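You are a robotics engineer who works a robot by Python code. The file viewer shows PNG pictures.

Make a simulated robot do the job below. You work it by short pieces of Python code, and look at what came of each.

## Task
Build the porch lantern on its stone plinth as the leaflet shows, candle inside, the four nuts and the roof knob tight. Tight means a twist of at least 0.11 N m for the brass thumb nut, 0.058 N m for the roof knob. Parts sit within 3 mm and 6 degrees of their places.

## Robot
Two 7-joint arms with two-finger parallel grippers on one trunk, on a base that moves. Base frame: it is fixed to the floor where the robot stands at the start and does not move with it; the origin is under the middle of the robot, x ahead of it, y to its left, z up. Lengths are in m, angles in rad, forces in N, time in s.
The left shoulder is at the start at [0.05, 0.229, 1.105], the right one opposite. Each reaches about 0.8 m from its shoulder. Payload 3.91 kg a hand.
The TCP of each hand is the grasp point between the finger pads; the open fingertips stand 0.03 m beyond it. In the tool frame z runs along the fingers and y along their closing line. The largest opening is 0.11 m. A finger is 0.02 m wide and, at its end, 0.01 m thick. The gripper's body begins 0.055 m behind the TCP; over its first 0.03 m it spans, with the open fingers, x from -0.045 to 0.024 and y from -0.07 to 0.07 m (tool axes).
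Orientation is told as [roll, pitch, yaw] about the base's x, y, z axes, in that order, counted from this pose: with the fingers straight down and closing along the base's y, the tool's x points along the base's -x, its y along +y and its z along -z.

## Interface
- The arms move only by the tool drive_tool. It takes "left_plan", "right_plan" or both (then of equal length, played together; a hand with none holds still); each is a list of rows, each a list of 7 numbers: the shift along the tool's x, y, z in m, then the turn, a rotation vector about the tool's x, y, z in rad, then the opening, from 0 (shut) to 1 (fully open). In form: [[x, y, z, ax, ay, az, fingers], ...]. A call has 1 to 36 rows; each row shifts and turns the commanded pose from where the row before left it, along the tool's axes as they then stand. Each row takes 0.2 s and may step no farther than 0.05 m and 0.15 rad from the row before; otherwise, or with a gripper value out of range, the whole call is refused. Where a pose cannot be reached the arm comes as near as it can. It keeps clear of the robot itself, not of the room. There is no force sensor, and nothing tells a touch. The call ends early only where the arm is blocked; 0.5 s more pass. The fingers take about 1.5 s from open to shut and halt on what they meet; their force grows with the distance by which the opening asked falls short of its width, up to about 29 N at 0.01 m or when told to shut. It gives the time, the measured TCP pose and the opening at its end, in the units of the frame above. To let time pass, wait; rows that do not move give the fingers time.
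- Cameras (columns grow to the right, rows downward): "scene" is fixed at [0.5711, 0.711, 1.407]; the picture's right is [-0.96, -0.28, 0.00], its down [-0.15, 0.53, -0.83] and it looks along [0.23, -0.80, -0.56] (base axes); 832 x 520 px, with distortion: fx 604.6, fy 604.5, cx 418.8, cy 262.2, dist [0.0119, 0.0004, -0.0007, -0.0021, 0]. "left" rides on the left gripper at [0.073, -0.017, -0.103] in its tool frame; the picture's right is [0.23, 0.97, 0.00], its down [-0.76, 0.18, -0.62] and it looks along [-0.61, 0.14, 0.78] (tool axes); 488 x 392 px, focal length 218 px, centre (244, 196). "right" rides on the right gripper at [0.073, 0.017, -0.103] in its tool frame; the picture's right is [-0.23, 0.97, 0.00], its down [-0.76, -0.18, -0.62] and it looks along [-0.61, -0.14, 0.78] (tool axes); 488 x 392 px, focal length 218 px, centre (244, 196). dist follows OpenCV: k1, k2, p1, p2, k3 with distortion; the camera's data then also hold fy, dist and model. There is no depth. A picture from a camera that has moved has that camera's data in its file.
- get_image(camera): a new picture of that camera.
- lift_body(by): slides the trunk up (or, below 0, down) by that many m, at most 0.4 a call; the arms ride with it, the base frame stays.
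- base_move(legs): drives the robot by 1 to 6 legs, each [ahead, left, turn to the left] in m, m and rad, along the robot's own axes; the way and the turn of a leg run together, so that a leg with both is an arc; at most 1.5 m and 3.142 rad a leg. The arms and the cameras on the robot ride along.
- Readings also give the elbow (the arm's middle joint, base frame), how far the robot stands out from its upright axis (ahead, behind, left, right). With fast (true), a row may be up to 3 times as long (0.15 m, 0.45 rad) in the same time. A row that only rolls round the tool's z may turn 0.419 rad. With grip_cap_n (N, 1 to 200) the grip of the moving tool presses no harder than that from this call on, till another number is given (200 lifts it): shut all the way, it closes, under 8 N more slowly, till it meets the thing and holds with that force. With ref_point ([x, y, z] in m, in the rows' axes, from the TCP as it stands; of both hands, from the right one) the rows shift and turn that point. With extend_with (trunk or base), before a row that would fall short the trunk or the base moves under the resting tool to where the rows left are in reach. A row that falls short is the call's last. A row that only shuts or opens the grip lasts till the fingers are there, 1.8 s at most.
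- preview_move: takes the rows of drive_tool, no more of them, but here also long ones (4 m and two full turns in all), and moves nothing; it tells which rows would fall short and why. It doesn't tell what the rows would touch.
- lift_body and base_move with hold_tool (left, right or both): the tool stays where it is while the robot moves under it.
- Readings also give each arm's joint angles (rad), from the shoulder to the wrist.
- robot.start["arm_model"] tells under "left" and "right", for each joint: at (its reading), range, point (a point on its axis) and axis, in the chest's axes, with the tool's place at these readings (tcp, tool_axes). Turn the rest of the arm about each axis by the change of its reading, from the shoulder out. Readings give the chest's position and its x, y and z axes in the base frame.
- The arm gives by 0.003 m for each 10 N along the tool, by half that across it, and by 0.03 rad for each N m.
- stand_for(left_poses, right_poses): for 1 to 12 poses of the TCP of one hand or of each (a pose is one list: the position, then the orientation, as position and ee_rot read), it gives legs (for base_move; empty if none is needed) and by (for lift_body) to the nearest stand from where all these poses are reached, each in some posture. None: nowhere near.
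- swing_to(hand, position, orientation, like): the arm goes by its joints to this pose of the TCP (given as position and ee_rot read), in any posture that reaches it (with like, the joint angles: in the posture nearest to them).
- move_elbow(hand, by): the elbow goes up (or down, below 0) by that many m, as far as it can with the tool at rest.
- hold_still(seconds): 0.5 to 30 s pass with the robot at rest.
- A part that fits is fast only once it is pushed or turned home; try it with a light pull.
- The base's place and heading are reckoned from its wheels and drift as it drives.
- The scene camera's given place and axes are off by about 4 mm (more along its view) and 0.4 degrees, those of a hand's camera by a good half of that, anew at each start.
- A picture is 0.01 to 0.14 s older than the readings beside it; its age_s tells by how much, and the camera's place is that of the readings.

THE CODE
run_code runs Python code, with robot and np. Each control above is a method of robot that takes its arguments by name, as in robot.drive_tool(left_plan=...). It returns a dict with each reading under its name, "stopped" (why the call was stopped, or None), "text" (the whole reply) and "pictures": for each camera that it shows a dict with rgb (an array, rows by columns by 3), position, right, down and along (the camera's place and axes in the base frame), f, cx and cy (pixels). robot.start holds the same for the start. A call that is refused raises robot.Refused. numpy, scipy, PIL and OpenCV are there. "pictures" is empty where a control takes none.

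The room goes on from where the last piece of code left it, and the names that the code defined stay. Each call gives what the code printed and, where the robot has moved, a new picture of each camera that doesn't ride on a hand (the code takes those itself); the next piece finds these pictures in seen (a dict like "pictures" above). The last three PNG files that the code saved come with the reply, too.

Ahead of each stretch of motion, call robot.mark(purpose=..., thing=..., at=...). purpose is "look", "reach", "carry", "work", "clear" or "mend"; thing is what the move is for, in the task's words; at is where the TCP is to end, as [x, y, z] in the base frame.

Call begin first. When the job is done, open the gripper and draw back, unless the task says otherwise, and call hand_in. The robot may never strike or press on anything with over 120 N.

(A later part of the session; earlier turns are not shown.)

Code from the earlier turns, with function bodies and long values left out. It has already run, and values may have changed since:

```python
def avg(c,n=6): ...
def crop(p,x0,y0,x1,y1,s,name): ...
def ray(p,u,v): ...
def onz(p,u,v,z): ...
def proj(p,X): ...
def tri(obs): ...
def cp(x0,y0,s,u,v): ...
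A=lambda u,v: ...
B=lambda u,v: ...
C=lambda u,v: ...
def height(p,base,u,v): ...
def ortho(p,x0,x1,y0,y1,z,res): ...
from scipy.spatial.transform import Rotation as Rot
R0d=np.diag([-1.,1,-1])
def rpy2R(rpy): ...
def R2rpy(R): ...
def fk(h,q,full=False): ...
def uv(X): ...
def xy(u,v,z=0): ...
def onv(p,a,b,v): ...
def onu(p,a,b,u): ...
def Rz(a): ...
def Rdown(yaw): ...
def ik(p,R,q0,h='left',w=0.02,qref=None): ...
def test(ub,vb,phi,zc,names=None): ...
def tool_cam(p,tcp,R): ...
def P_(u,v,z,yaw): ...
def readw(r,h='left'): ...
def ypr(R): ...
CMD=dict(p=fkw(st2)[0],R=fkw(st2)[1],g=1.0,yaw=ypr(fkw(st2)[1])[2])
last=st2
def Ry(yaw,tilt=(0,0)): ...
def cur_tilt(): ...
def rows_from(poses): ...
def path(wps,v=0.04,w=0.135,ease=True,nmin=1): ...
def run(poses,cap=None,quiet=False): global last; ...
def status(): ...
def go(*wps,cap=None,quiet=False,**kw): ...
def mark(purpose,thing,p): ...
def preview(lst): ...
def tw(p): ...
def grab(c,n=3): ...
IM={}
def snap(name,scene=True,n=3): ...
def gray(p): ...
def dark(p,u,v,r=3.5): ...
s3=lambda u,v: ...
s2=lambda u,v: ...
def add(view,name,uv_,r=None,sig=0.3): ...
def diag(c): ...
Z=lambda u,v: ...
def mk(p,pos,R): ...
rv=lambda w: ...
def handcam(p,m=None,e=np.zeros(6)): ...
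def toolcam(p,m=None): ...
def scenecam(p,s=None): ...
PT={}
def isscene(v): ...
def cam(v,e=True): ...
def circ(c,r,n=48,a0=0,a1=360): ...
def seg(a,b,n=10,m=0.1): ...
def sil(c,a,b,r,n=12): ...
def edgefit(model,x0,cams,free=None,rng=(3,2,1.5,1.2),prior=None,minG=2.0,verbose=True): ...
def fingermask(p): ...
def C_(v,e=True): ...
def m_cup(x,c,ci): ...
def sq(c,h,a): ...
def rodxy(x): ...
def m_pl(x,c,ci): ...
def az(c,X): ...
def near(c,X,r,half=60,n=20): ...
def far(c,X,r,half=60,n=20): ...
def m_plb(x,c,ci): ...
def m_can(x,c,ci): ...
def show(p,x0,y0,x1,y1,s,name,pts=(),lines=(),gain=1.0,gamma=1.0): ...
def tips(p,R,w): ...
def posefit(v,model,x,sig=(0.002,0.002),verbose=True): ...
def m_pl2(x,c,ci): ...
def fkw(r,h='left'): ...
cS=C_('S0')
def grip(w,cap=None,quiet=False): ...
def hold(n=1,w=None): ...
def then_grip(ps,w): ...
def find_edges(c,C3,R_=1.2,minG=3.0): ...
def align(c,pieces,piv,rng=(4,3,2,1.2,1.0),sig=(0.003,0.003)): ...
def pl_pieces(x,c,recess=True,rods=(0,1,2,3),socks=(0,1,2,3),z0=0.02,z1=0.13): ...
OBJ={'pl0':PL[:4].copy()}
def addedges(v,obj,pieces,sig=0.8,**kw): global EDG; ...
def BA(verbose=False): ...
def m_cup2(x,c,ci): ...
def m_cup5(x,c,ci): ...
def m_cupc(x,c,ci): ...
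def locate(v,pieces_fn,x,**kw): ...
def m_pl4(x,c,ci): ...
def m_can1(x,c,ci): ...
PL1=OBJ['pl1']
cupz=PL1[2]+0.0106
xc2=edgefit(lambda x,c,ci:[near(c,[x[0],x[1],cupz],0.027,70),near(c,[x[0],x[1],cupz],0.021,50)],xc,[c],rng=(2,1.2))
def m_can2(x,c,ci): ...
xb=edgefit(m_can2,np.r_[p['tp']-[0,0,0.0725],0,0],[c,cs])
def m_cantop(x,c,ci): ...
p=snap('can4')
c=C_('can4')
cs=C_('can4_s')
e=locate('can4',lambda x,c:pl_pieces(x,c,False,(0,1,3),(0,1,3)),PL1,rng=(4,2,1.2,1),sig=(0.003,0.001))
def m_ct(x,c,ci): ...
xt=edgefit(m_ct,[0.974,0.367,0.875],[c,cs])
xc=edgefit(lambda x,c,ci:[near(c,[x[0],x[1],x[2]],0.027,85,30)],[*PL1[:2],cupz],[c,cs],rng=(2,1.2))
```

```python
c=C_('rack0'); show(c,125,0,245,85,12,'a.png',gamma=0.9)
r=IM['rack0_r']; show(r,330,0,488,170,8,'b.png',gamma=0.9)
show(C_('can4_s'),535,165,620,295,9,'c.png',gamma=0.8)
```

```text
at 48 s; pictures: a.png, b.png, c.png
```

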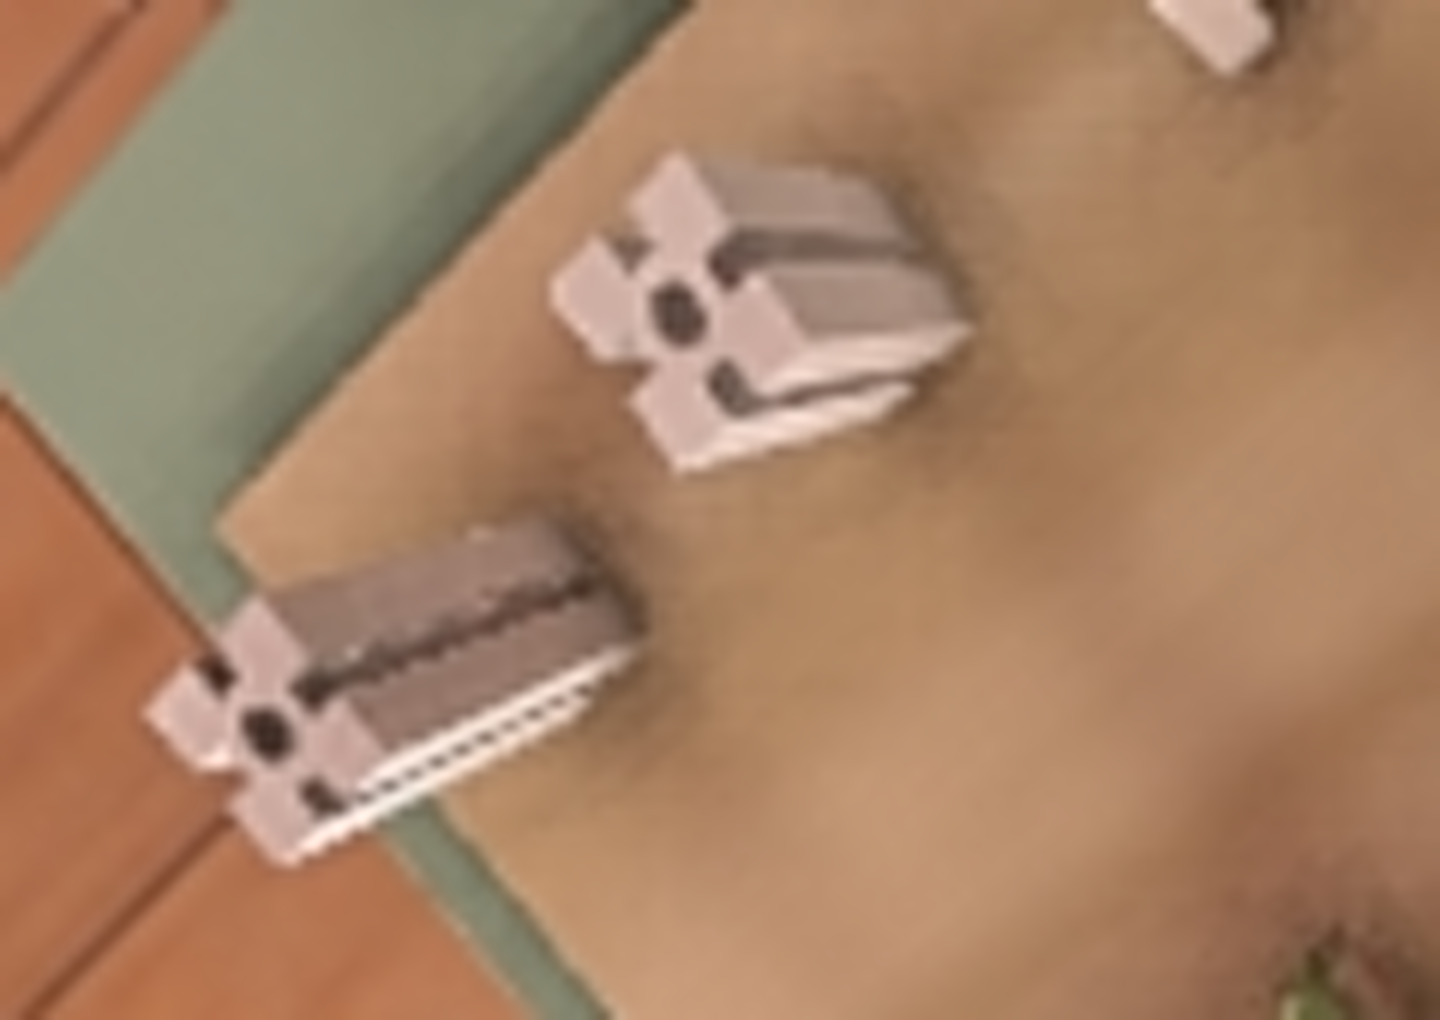

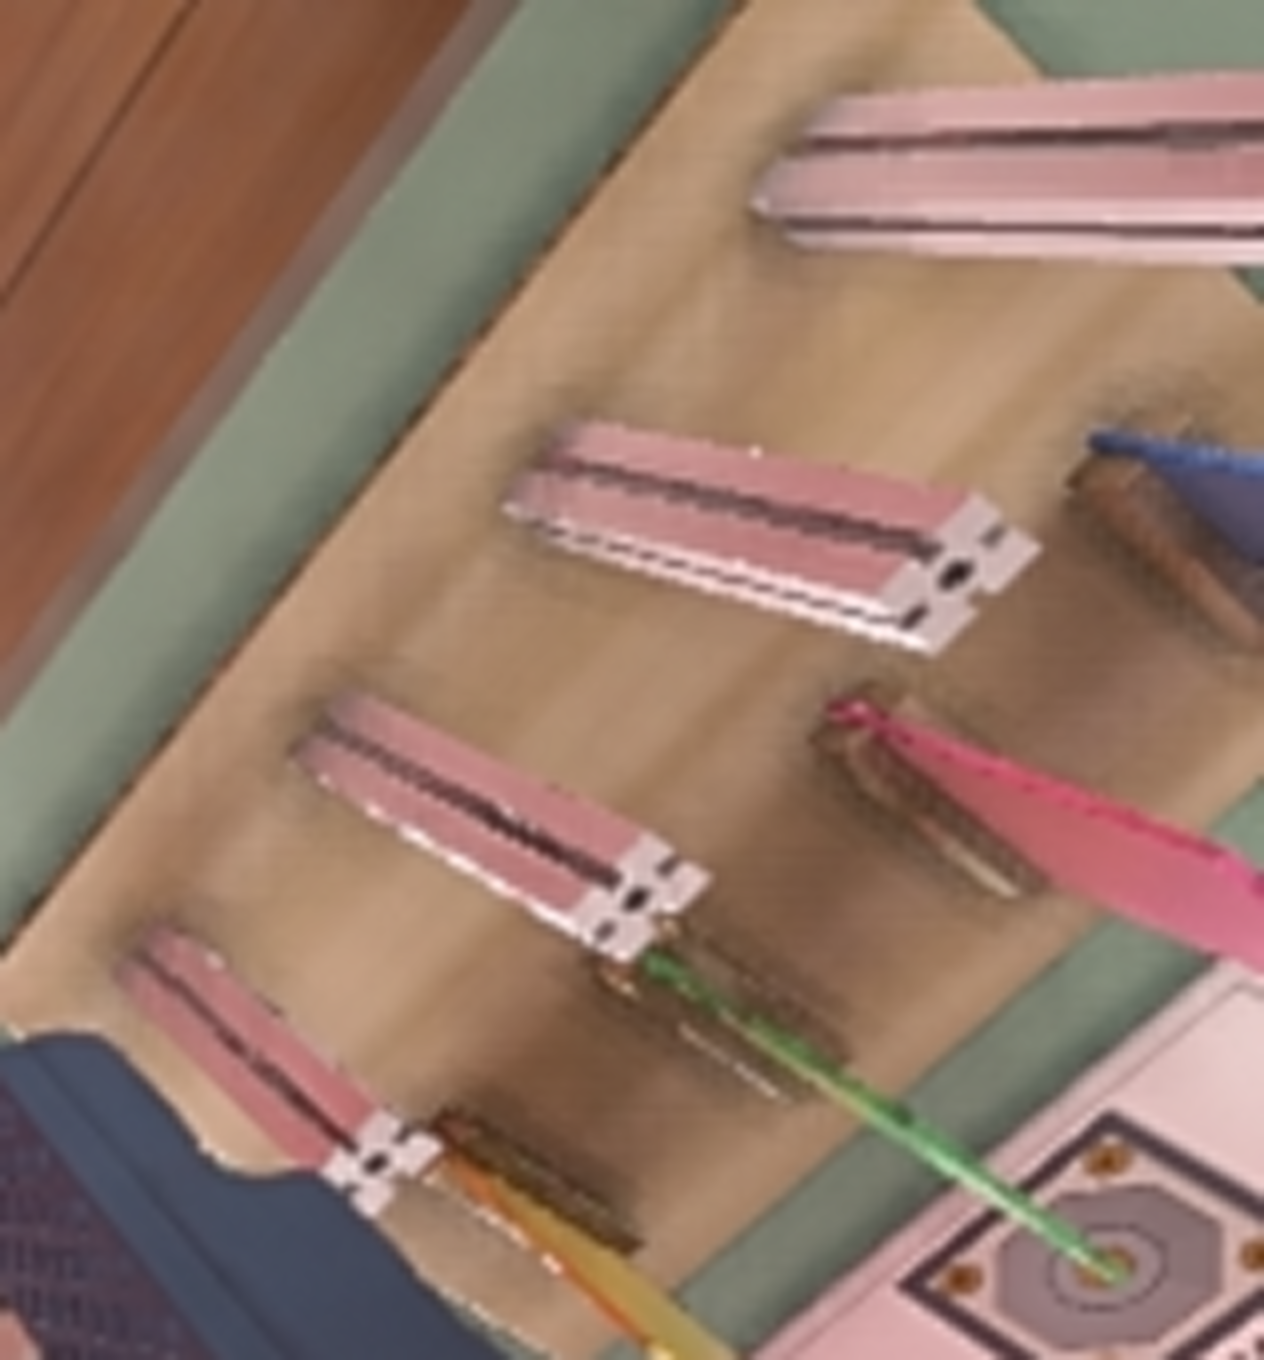

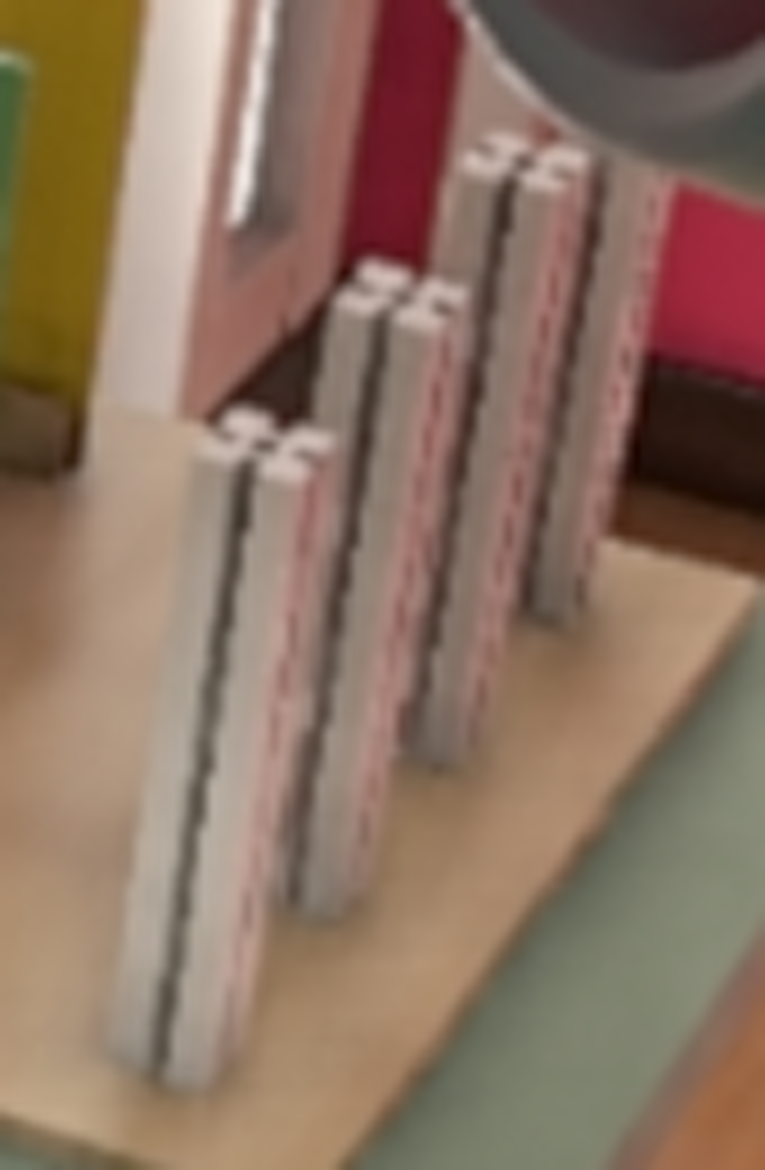

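```python
def post_top(c0,R,h,w,d,rh,n=4):
    out=[circ([0,0,0],rh,14)]
    for k in range(4):
        Q=Rz(k*np.pi/2)
        for s in(1,-1):
            out.append(seg([h,s*w,0],[h,s*h,0],n,.2)@Q.T); out.append(seg([h,s*w,0],[h-d,s*w,0],3,.25)@Q.T)
    return [k@R.T+c0 for k in out]
def post_sides(c,c0,R,h,w,z0,z1,n=14,slots=True):
    """long edges; c0 top centre; z0,z1 distances below the top"""
    cl=R.T@(c['position']-c0); out=[]; vis=[(Rz(k*np.pi/2).T@cl)[0]>h for k in range(4)]
    for k in range(4):
        Q=Rz(k*np.pi/2)
        if vis[k]!=vis[(k+1)%4]: out.append(seg([h,h,-z0],[h,h,-z1],n,0)@Q.T)
        q=Q.T@cl
        if slots and vis[k] and q[0]-h>0.5*abs(q[1]):
            for s in(1,-1): out.append(seg([h,s*w,-z0],[h,s*w,-z1],n,0)@Q.T)
    return [k@R.T+c0 for k in out]
def m_post(x,c,ci):
    R=Rz(x[3]); return (post_top(x[:3],R,x[4],x[5],x[6],x[7]) if ci==0 else [])+post_sides(c,x[:3],R,x[4],x[5],0.005,0.11,slots=False)
c=C_('rack0')
x3=edgefit(m_post,np.r_[PT['post3'],0,0.01,0.002,0.005,0.003],[c],free=[0,1,3,4,5,6,7],rng=(2,1.5,1,1))
x4=edgefit(m_post,x3+np.r_[0,-0.068,np.zeros(6)],[c],free=[0,1,3,4,5,6,7],rng=(2,1.5,1,1))
show(c,125,0,245,85,12,'a.png',lines=m_post(x3,c,0)+m_post(x4,c,0))
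cS=C_('S0')
for q in [(1010,592),(1117,475),(1212,370)]: print(onz(cS,*C(*q),0.9205))
print([onz(cS,*C(*q),0.784) for q in [(965,1095),(1075,960),(1172,838)]])
print(PT['post3'],PT['board1'])
```

```text
fit [   0.6064   -0.1449    0.9209   -0.0178    0.01      0.9263 -985.8663    0.0028] n,med [(53, 0.12)]
Traceback (most recent call last):
  File "code36", line 23, in <module>
    x4=edgefit(m_post,x3+np.r_[0,-0.068,np.zeros(6)],[c],free=[0,1,3,4,5,6,7],rng=(2,1.5,1,1))
  File "code16", line 37, in edgefit
    s_=least_squares(res,x[free],x_scale=1e-3,loss='cauchy',f_scale=0.35); x[free]=s_.x
  File "code16", line 33, in res
    r=[(((proj(cams[ci],M[ci][k])-e)*n).sum(1))[ok] for ci,k,ok,e,n in data]
                        ~~~~~^^^
IndexError: list index out of range
at 48 s; pictures: none, as the robot has not moved
```

```python
def m_post(x,c,ci):
    R=Rz(x[3]); return post_top(x[:3],R,x[4],x[5],x[6],x[7])
pri=lambda x:[(x[4]-.01)/.001,(x[5]-.002)/.001,(x[6]-.005)/.001,(x[7]-.003)/.001]
c=C_('rack0')
x3=edgefit(m_post,np.r_[0.6064,-0.1449,0.9206,-0.015,0.01,0.002,0.005,0.003],[c],free=[0,1,3,4,5,6,7],rng=(1,1,1),prior=pri)
X4=onz(c,*cp(125,0,12,267,733),0.9206); print(X4)
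x4=edgefit(m_post,np.r_[X4,x3[3:]],[c],free=[0,1,3,4,5,6,7],rng=(1,1,1),prior=pri)
show(c,125,0,245,85,12,'a.png',lines=m_post(x3,c,0)+m_post(x4,c,0))
cS=C_('S0')
for q in [(1010,592),(1117,475),(1212,370)]: print(onz(cS,*C(*q),0.9205))
print([onz(cS,*C(*q),0.784) for q in [(965,1095),(1075,960),(1172,838)]])
print(PT['post3'],PT['board1'])
```

```text
fit [ 0.6065 -0.1449  0.9206 -0.0128  0.01    0.0019  0.005   0.0028] n,med [(66, 0.05)]
[ 0.6054 -0.2128  0.9206]
fit [ 0.6057 -0.2129  0.9206 -0.0131  0.0101  0.0018  0.005   0.0027] n,med [(67, 0.09)]
[ 0.6085 -0.0085  0.9205]
[ 0.6076 -0.0776  0.9205]
[ 0.6069 -0.1455  0.9205]
[array([ 0.5989, -0.0024,  0.784 ]), array([ 0.5969, -0.0739,  0.784 ]), array([ 0.5954, -0.1443,  0.784 ])]
[ 0.6065 -0.1448  0.9209] [0.8383 0.0236 0.7849]
at 48 s; pictures: a.png
```

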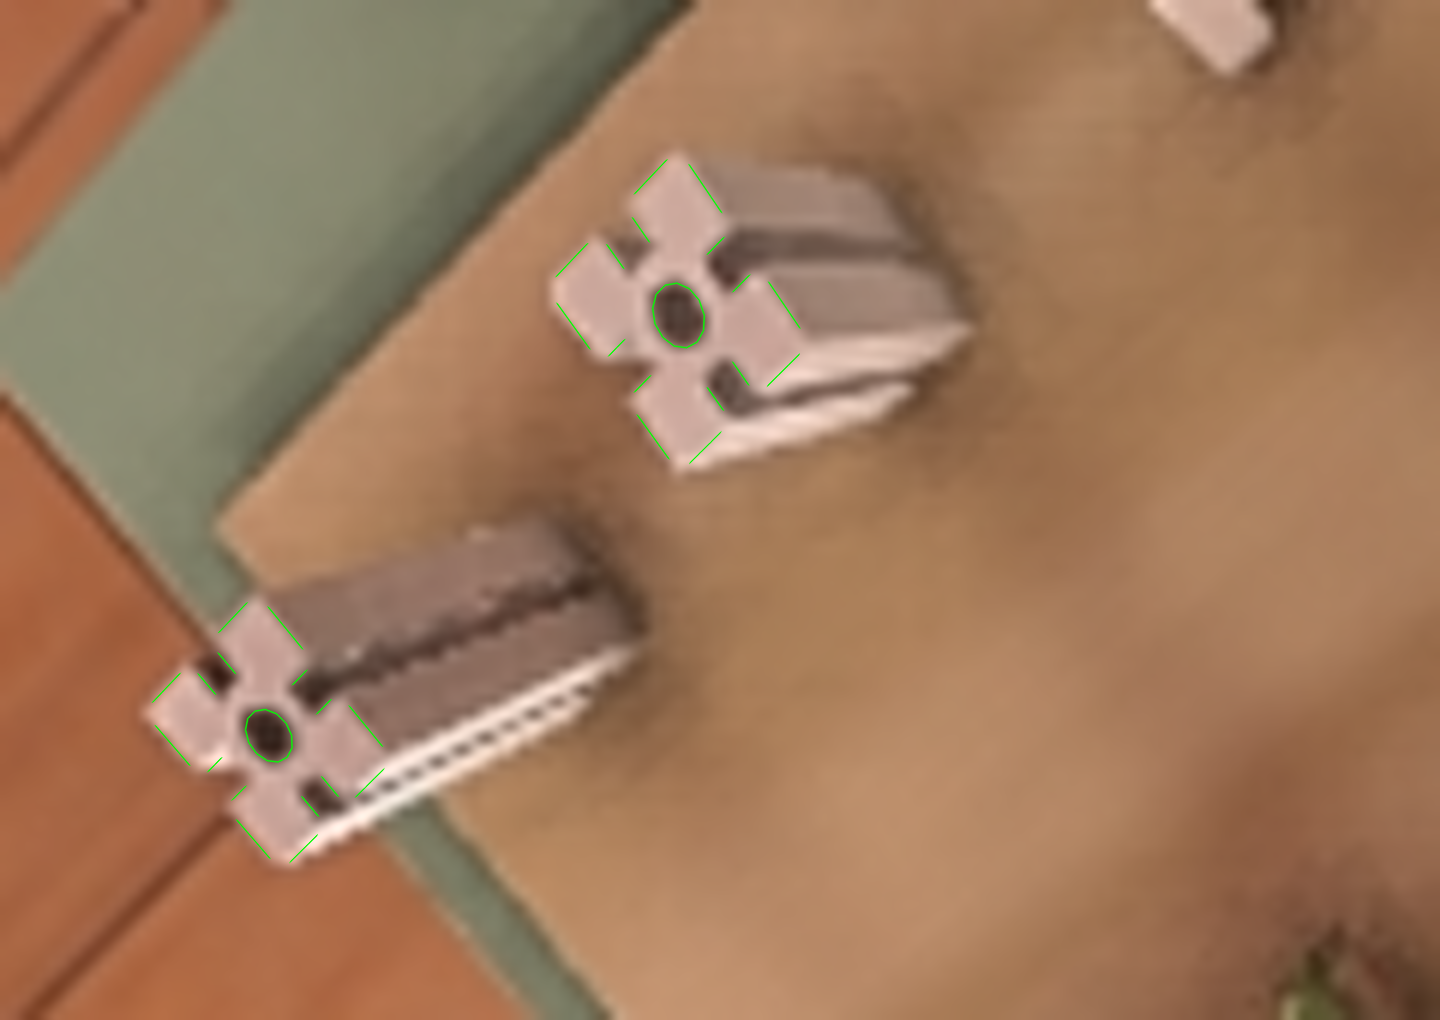

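```python
c=C_('can2'); RT=[]
for i,q in [(0,(1430,648)),(1,(68,358))]:
    r=rodxy(PL1)[i]; X=height(c,r,*s3(*q)); print(X,X[:2]-r[:2])
POSTS=[np.array([0.6082-0.00085*i,-0.0089-0.068*i,0.9206]) for i in range(4)]
mark('reach','corner post',POSTS[0]-[0,0,0.005])
go(dict(p=(0.96,0.366,1.0),v=0.025),dict(p=(0.86,0.30,1.03)),dict(p=(0.66,0.05,1.02),yaw=89.25,g=0.05),dict(p=POSTS[0]+[0,0,0.05],v=0.02))
p=snap('p1a'); c=C_('p1a')
xp=edgefit(m_post,np.r_[POSTS[0],-0.013,0.01,0.002,0.005,0.003],[c],free=[0,1,2,3,5,6,7],rng=(3,2,1,1),prior=pri)
show(c,0,0,488,260,3,'a.png',lines=m_post(xp,c,0))
show(c,200,100,290,190,12,'b.png',lines=m_post(xp,c,0))
```

```text
[0.9187 0.3237 0.9571] [-0.     -0.0001]
[1.0181 0.3117 0.957 ] [ 0.     -0.0001]
t51.7 cmd [ 0.6082 -0.0089  0.9706] yaw 89.2 | fk-cmd mm [ 0.6 -1.6  1.1] rot [ 0.23  0.12 -0.13] | read-cmd [ 2.5 -1.9  1.9] | grip 0.0497 zc 1.231 q [ 1.39  0.74 -1.62  2.13 -1.77  1.5   0.67]
fit [ 0.6082 -0.0073  0.9189 -0.0124  0.01    0.0021  0.005   0.0029] n,med [(67, 0.1)]
at 52 s; pictures: scene, a.png, b.png
```

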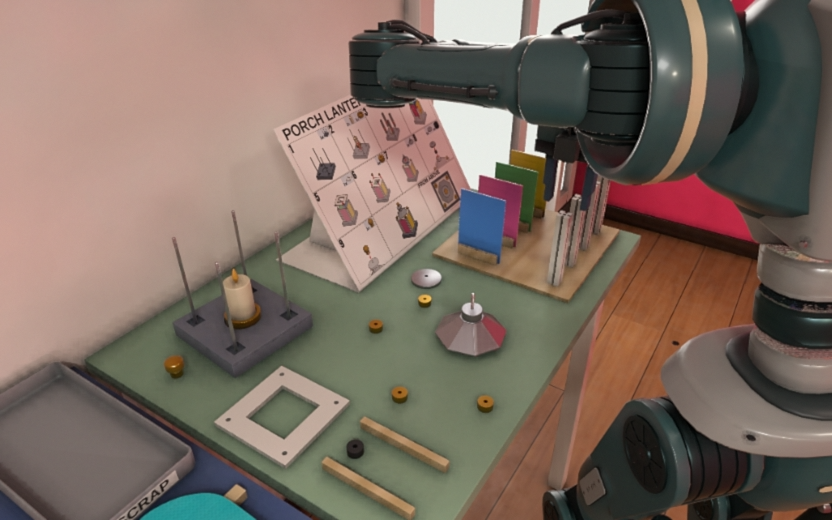

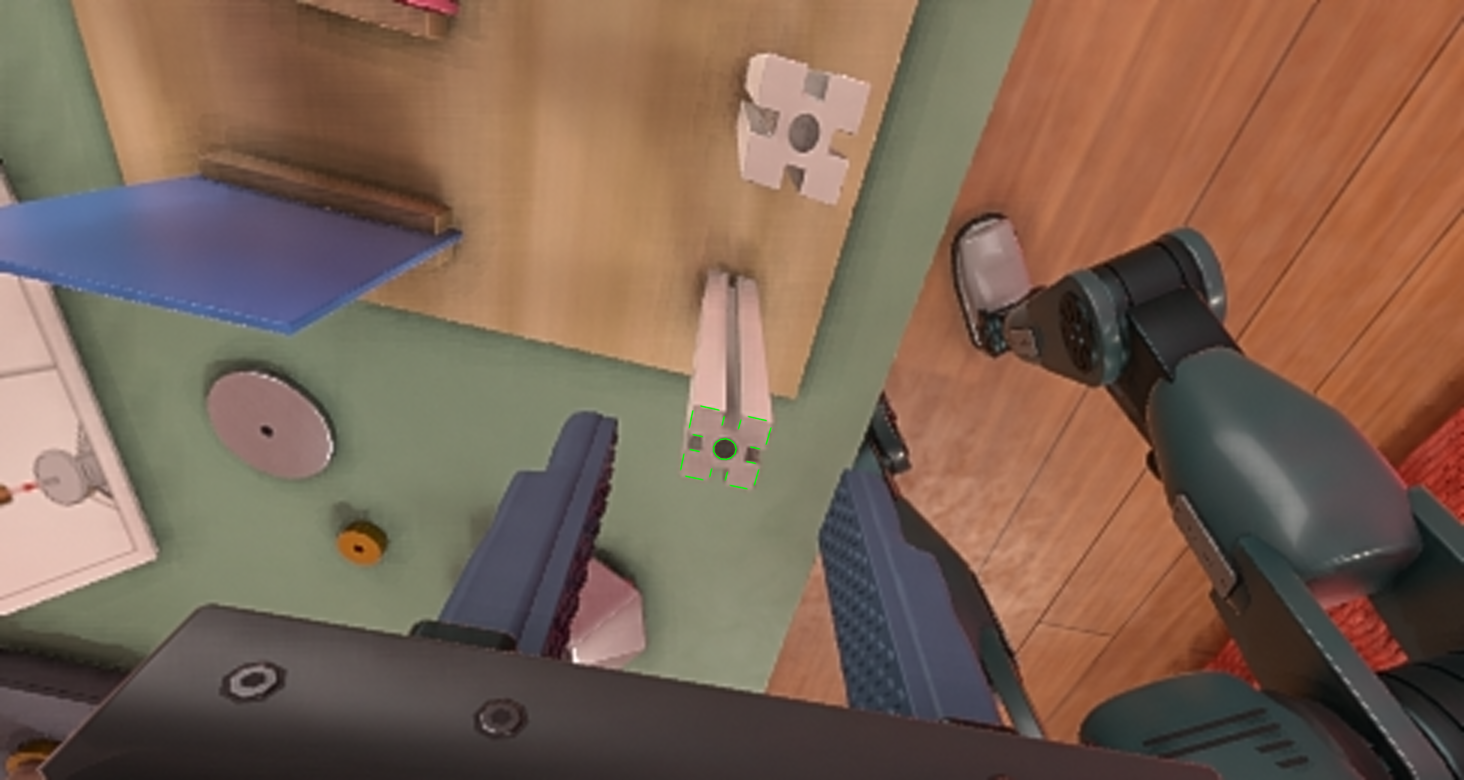

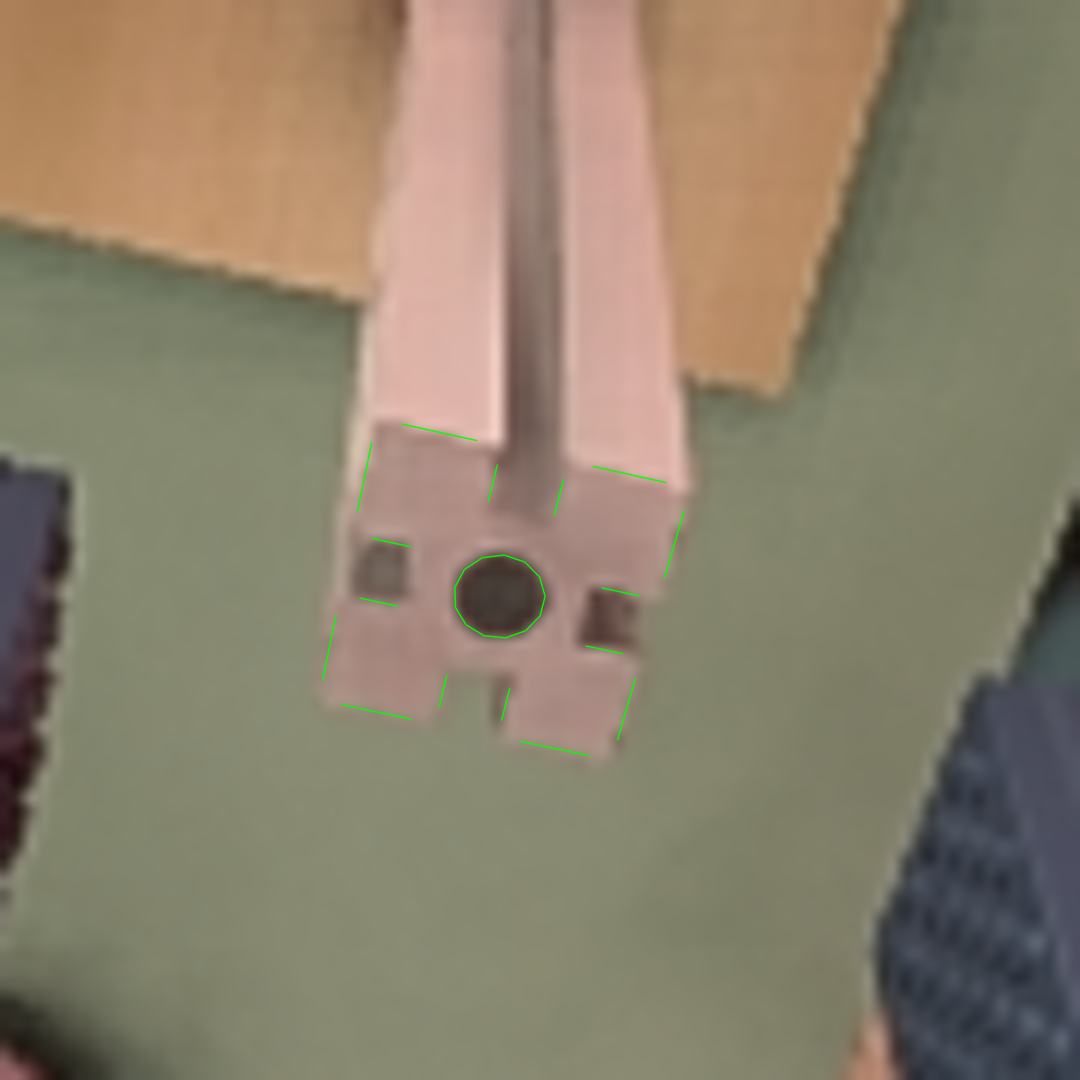

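```python
H_,W_,D_,RH=0.01,0.002,0.005,0.0029
def m_p(x,c,ci): return post_top(x[:3],Rz(x[3]),H_,W_,D_,RH)
def err(): return fkw(last)[0]-CMD['p']
xp=edgefit(m_p,np.r_[POSTS[0],-0.013],[c],free=[0,1,3],rng=(3,2,1,1))
go(dict(p=(xp[0],xp[1]+0.0005,0.94),v=0.010),dict(p=(xp[0],xp[1]+0.0005,0.915),g=0.036,v=0.006))
p=snap('p1b',False); c=C_('p1b')
xp=edgefit(m_p,xp,[c],rng=(4,3,2,1,1)); print('in tool',p['tR'].T@(xp[:3]-p['tp']))
def m_pb(x,c,ci): 
    return post_sides(c,xp[:3],Rz(xp[3]),H_,W_,0.01,0.12)+[seg([-H_,-H_,0],[-W_,-H_,0],4)@Rz(xp[3]).T+[xp[0],xp[1],x[0]],seg([W_,-H_,0],[H_,-H_,0],4)@Rz(xp[3]).T+[xp[0],xp[1],x[0]]]
show(c,200,70,290,220,8,'b.png',lines=m_p(xp,c,0)+m_pb([0.784],c,0))
```

```text
fit [ 0.6084 -0.0081  0.9206 -0.0147] n,med [(67, 0.12)]
t54.2 cmd [ 0.6084 -0.0076  0.915 ] yaw 89.2 | fk-cmd mm [ 0.7 -1.3 -0.3] rot [-0.14 -0.08 -0.09] | read-cmd [ 0.1 -2.7 -0.5] | grip 0.036 zc 1.231 q [ 1.28  0.73 -1.69  2.08 -1.92  1.41  0.66]
fit [ 0.6084 -0.008   0.9198 -0.0088] n,med [(63, 0.21)]
in tool [-0.0009  0.0007 -0.0052]
at 54 s; pictures: scene, b.png
```

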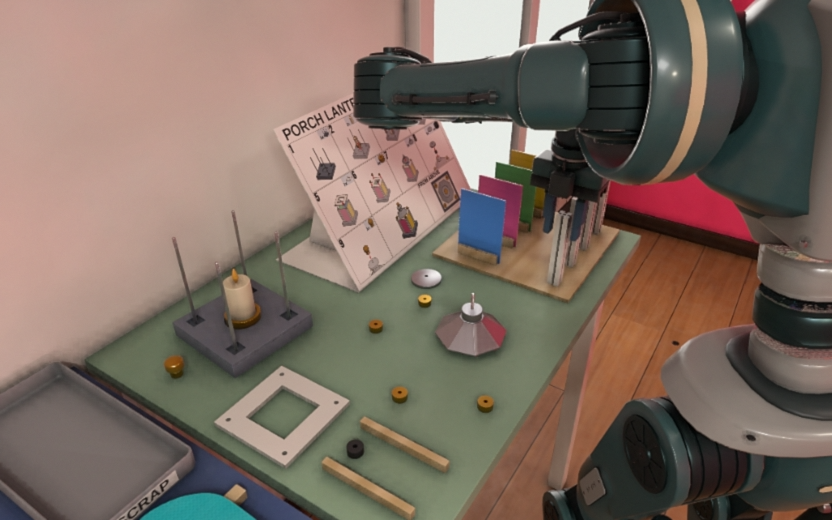

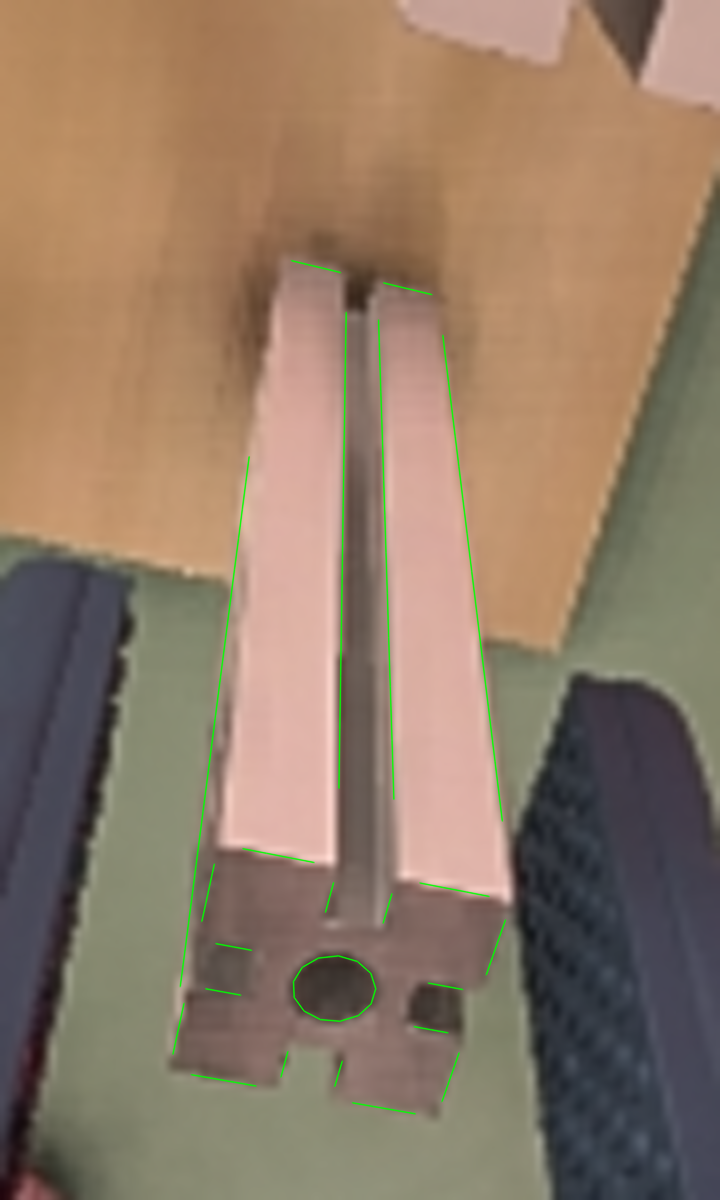

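```python
grip(0.008)
mark('carry','corner post',rodxy(PL1)[2]+[0,0,0.123])
go(dict(dp=(0,0,0.012),v=0.004),dict(dp=(0,0,0.05),v=0.008))
p=snap('p1c'); c=C_('p1c'); cs=C_('p1c_s')
show(c,200,40,290,220,6,'a.png'); show(cs,520,190,600,310,9,'b.png')
```

```text
t55.0 cmd [ 0.6084 -0.0076  0.915 ] yaw 89.2 | fk-cmd mm [ 0.7 -1.3 -0.3] rot [-0.14 -0.08 -0.09] | read-cmd [ 0.1 -2.7 -0.5] | grip 0.0194 zc 1.231 q [ 1.28  0.73 -1.69  2.08 -1.92  1.41  0.66]
t57.7 cmd [ 0.6084 -0.0076  0.977 ] yaw 89.2 | fk-cmd mm [ 1.8 -1.7 -0.9] rot [-0.08 -0.08 -0.11] | read-cmd [ 1.6 -0.3 -0.4] | grip 0.0194 zc 1.231 q [ 1.4   0.75 -1.62  2.15 -1.76  1.5   0.68]
at 58 s; pictures: scene, a.png, b.png
```

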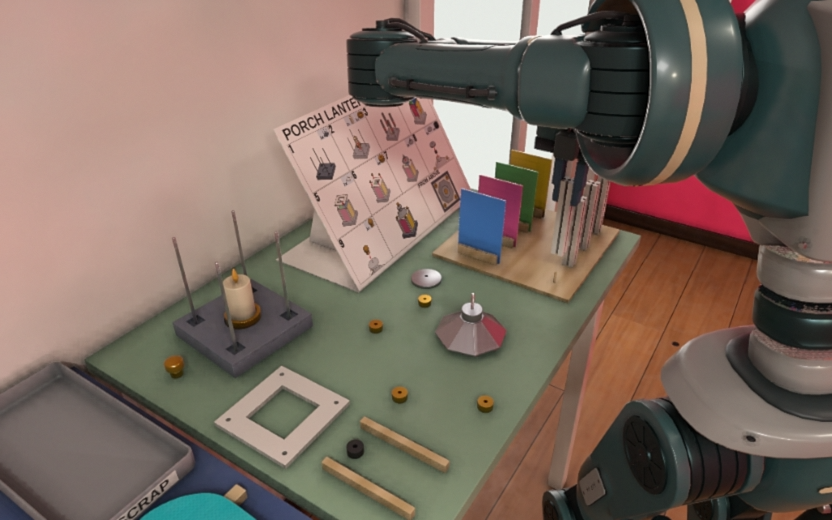

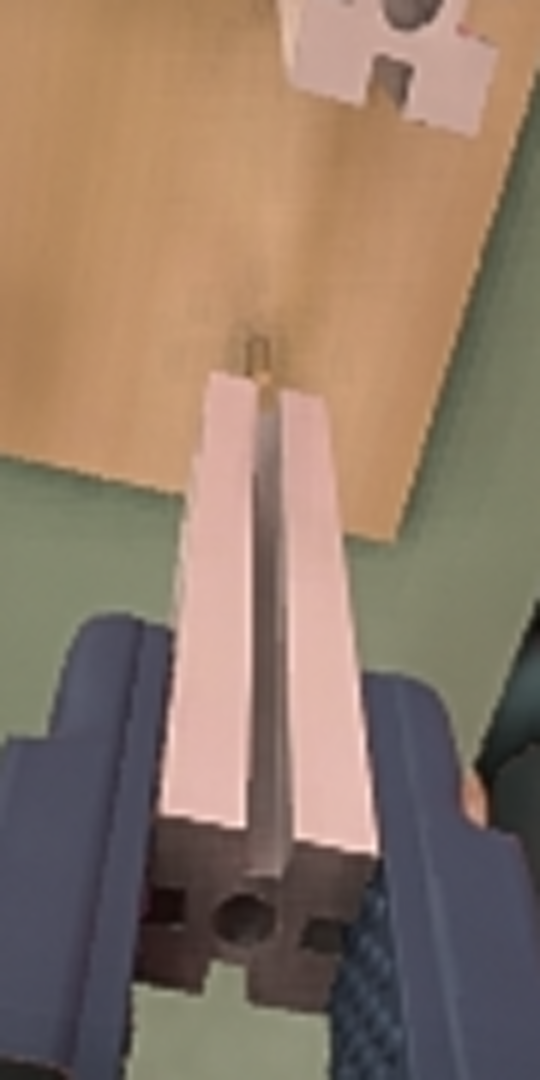

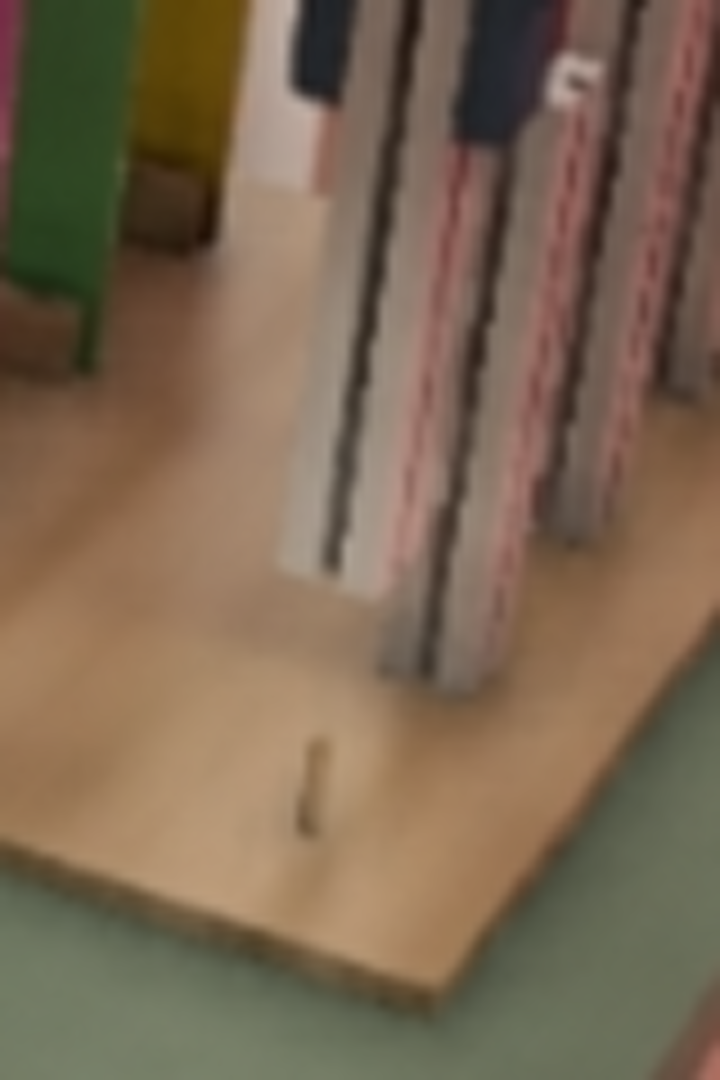

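```python
LP=0.136
def post_pieces(c,top,R,bottom=True):
    L=post_top(top,R,H_,W_,D_,RH)+post_sides(c,top,R,H_,W_,0.005,LP-0.004,20)
    cl=R.T@(c['position']-top)
    if bottom:
        for k in range(4):
            Q=Rz(k*np.pi/2); q=Q.T@cl
            if q[0]-H_>0.5*abs(q[1]):
                for s in(1,-1): L.append(seg([H_,s*W_,-LP],[H_,s*H_,-LP],6,.15)@Q.T@R.T+top)
    return L
def toolview(v):
    """camera in a frame with the tool at the origin, z up (tool yaw 0)"""
    p=IM[v]; c=handcam(dict(p,tp=np.zeros(3),tR=R0d)); return c
def post_in_hand(v,top0=(0,0,0.005),save=None):
    c=toolview(v); top0=np.array(top0,float); R=np.eye(3)
    for rng in [(4,3,2,1.2),(1.2,1)]:
        e,X,E,N,med=align(c,post_pieces(c,top0,R),top0,rng=rng,sig=(0.003,0.02)); top0=top0+e[:3]; R=rv(e[3:])@R
    bot=top0+R@[0,0,-LP]
    print('post in hand: top',np.round(top0*1000,1),'bottom',np.round(bot*1000,1),'rot',np.round(np.degrees(Rot.from_matrix(R).as_rotvec()),2),len(X),'med %.2f'%med)
    if save: show(c,200,70,290,220,8,save,lines=post_pieces(c,top0,R))
    return top0,bot,R
top,bot,Rp=post_in_hand('p1c',save='a.png')
PY=np.degrees(PL1[3]); RODS=rodxy(PL1); ZR=0.957
def hoverpose(i,bot,Rp,gap):
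    """tool pose that puts the post upright, square to the plinth, its foot gap above rod i"""
    w=np.degrees(Rot.from_matrix(Rp).as_rotvec()); yaw=90+PY-w[2]; t=-(Rz(np.radians(yaw))@[w[0],w[1],0])[:2]
    Rw=Ry(yaw,t)@R0d.T
    return np.array([RODS[i][0],RODS[i][1],ZR+gap])-Rw@bot,yaw,t
hp,yw,tl=hoverpose(2,bot,Rp,0.008); print(hp,yw,tl)
wps=[dict(p=(0.63,0.03,1.06),v=0.035),dict(p=(0.80,0.24,1.125),yaw=yw,tilt=tl),dict(p=hp+[-0.04,-0.015,0.028],v=0.035),dict(p=hp+[0,0,0.012],v=0.015),dict(p=hp,v=0.005)]
ps=path(wps); print(len(ps),robot.preview_move(left_plan=rows_from(ps))['text'])
```

```text
post in hand: top [1.1 0.2 4.9] bottom [   0.8    0.2 -131.1] rot [ 0.    0.13 -0.11] 146 med 0.16
[1.0302 0.41   1.0961] 83.19146819207913 [ 0.1271 -0.0172]
24 every row is in reach
at 58 s; pictures: scene, a.png
```

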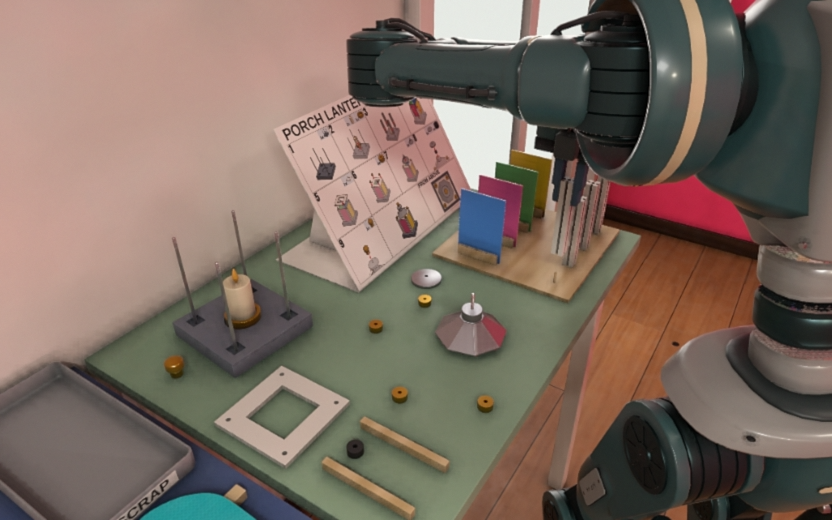

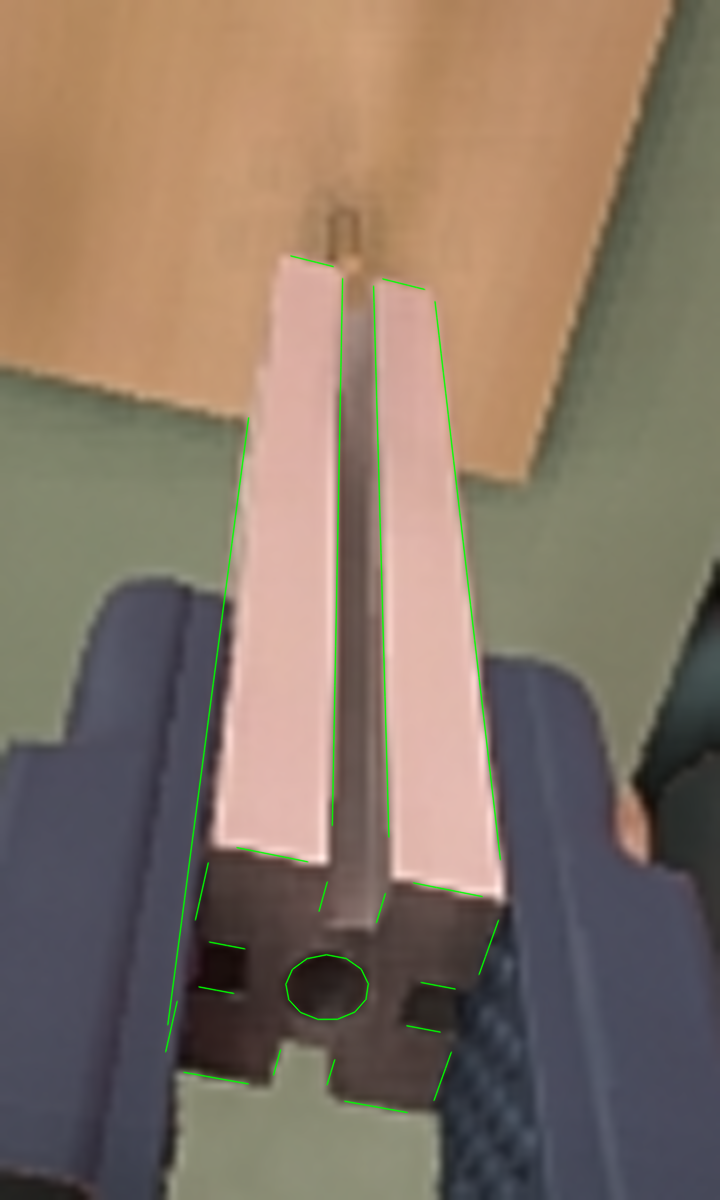

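```python
run(ps)
p=snap('p1d'); c=C_('p1d',False); cs=C_('p1d_s')
top,bot,Rp=post_in_hand('p1d',top)
def world_post(p,top,Rp): Rw=p['tR']@R0d.T; return p['tp']+Rw@top,Rw@Rp
tw_,Rw_=world_post(p,top,Rp)
def rod_pieces(c,i,z0=0.015,z1=0.146,tip=True):
    r=RODS[i]; L=sil(c,r+[0,0,z0],r+[0,0,z1],0.00245,24)
    if tip: a=az(c,r); L.append(circ([r[0],r[1],ZR-0.001],0.0025,7,a+120,a+240))
    return L
show(c,120,20,400,220,5,'a.png',lines=pl_pieces(PL1,c,False)+post_pieces(c,tw_,Rw_),gamma=0.8)
show(cs,130,130,300,360,5,'b.png',lines=pl_pieces(PL1,cs,False)+post_pieces(cs,tw_,Rw_),gamma=0.8)
```

```text
t62.7 cmd [1.0302 0.41   1.0961] yaw 83.2 | fk-cmd mm [ 0.6 -1.1 -0.6] rot [ 0.02 -0.02  0.06] | read-cmd [1.3 0.5 0. ] | grip 0.0194 zc 1.231 q [ 1.54  1.52 -1.31  0.91 -1.72  1.75 -1.45]
post in hand: top [1.  0.3 5.1] bottom [   0.7    0.3 -130.9] rot [-0.01  0.13 -0.26] 143 med 0.15
at 63 s; pictures: scene, a.png, b.png
```

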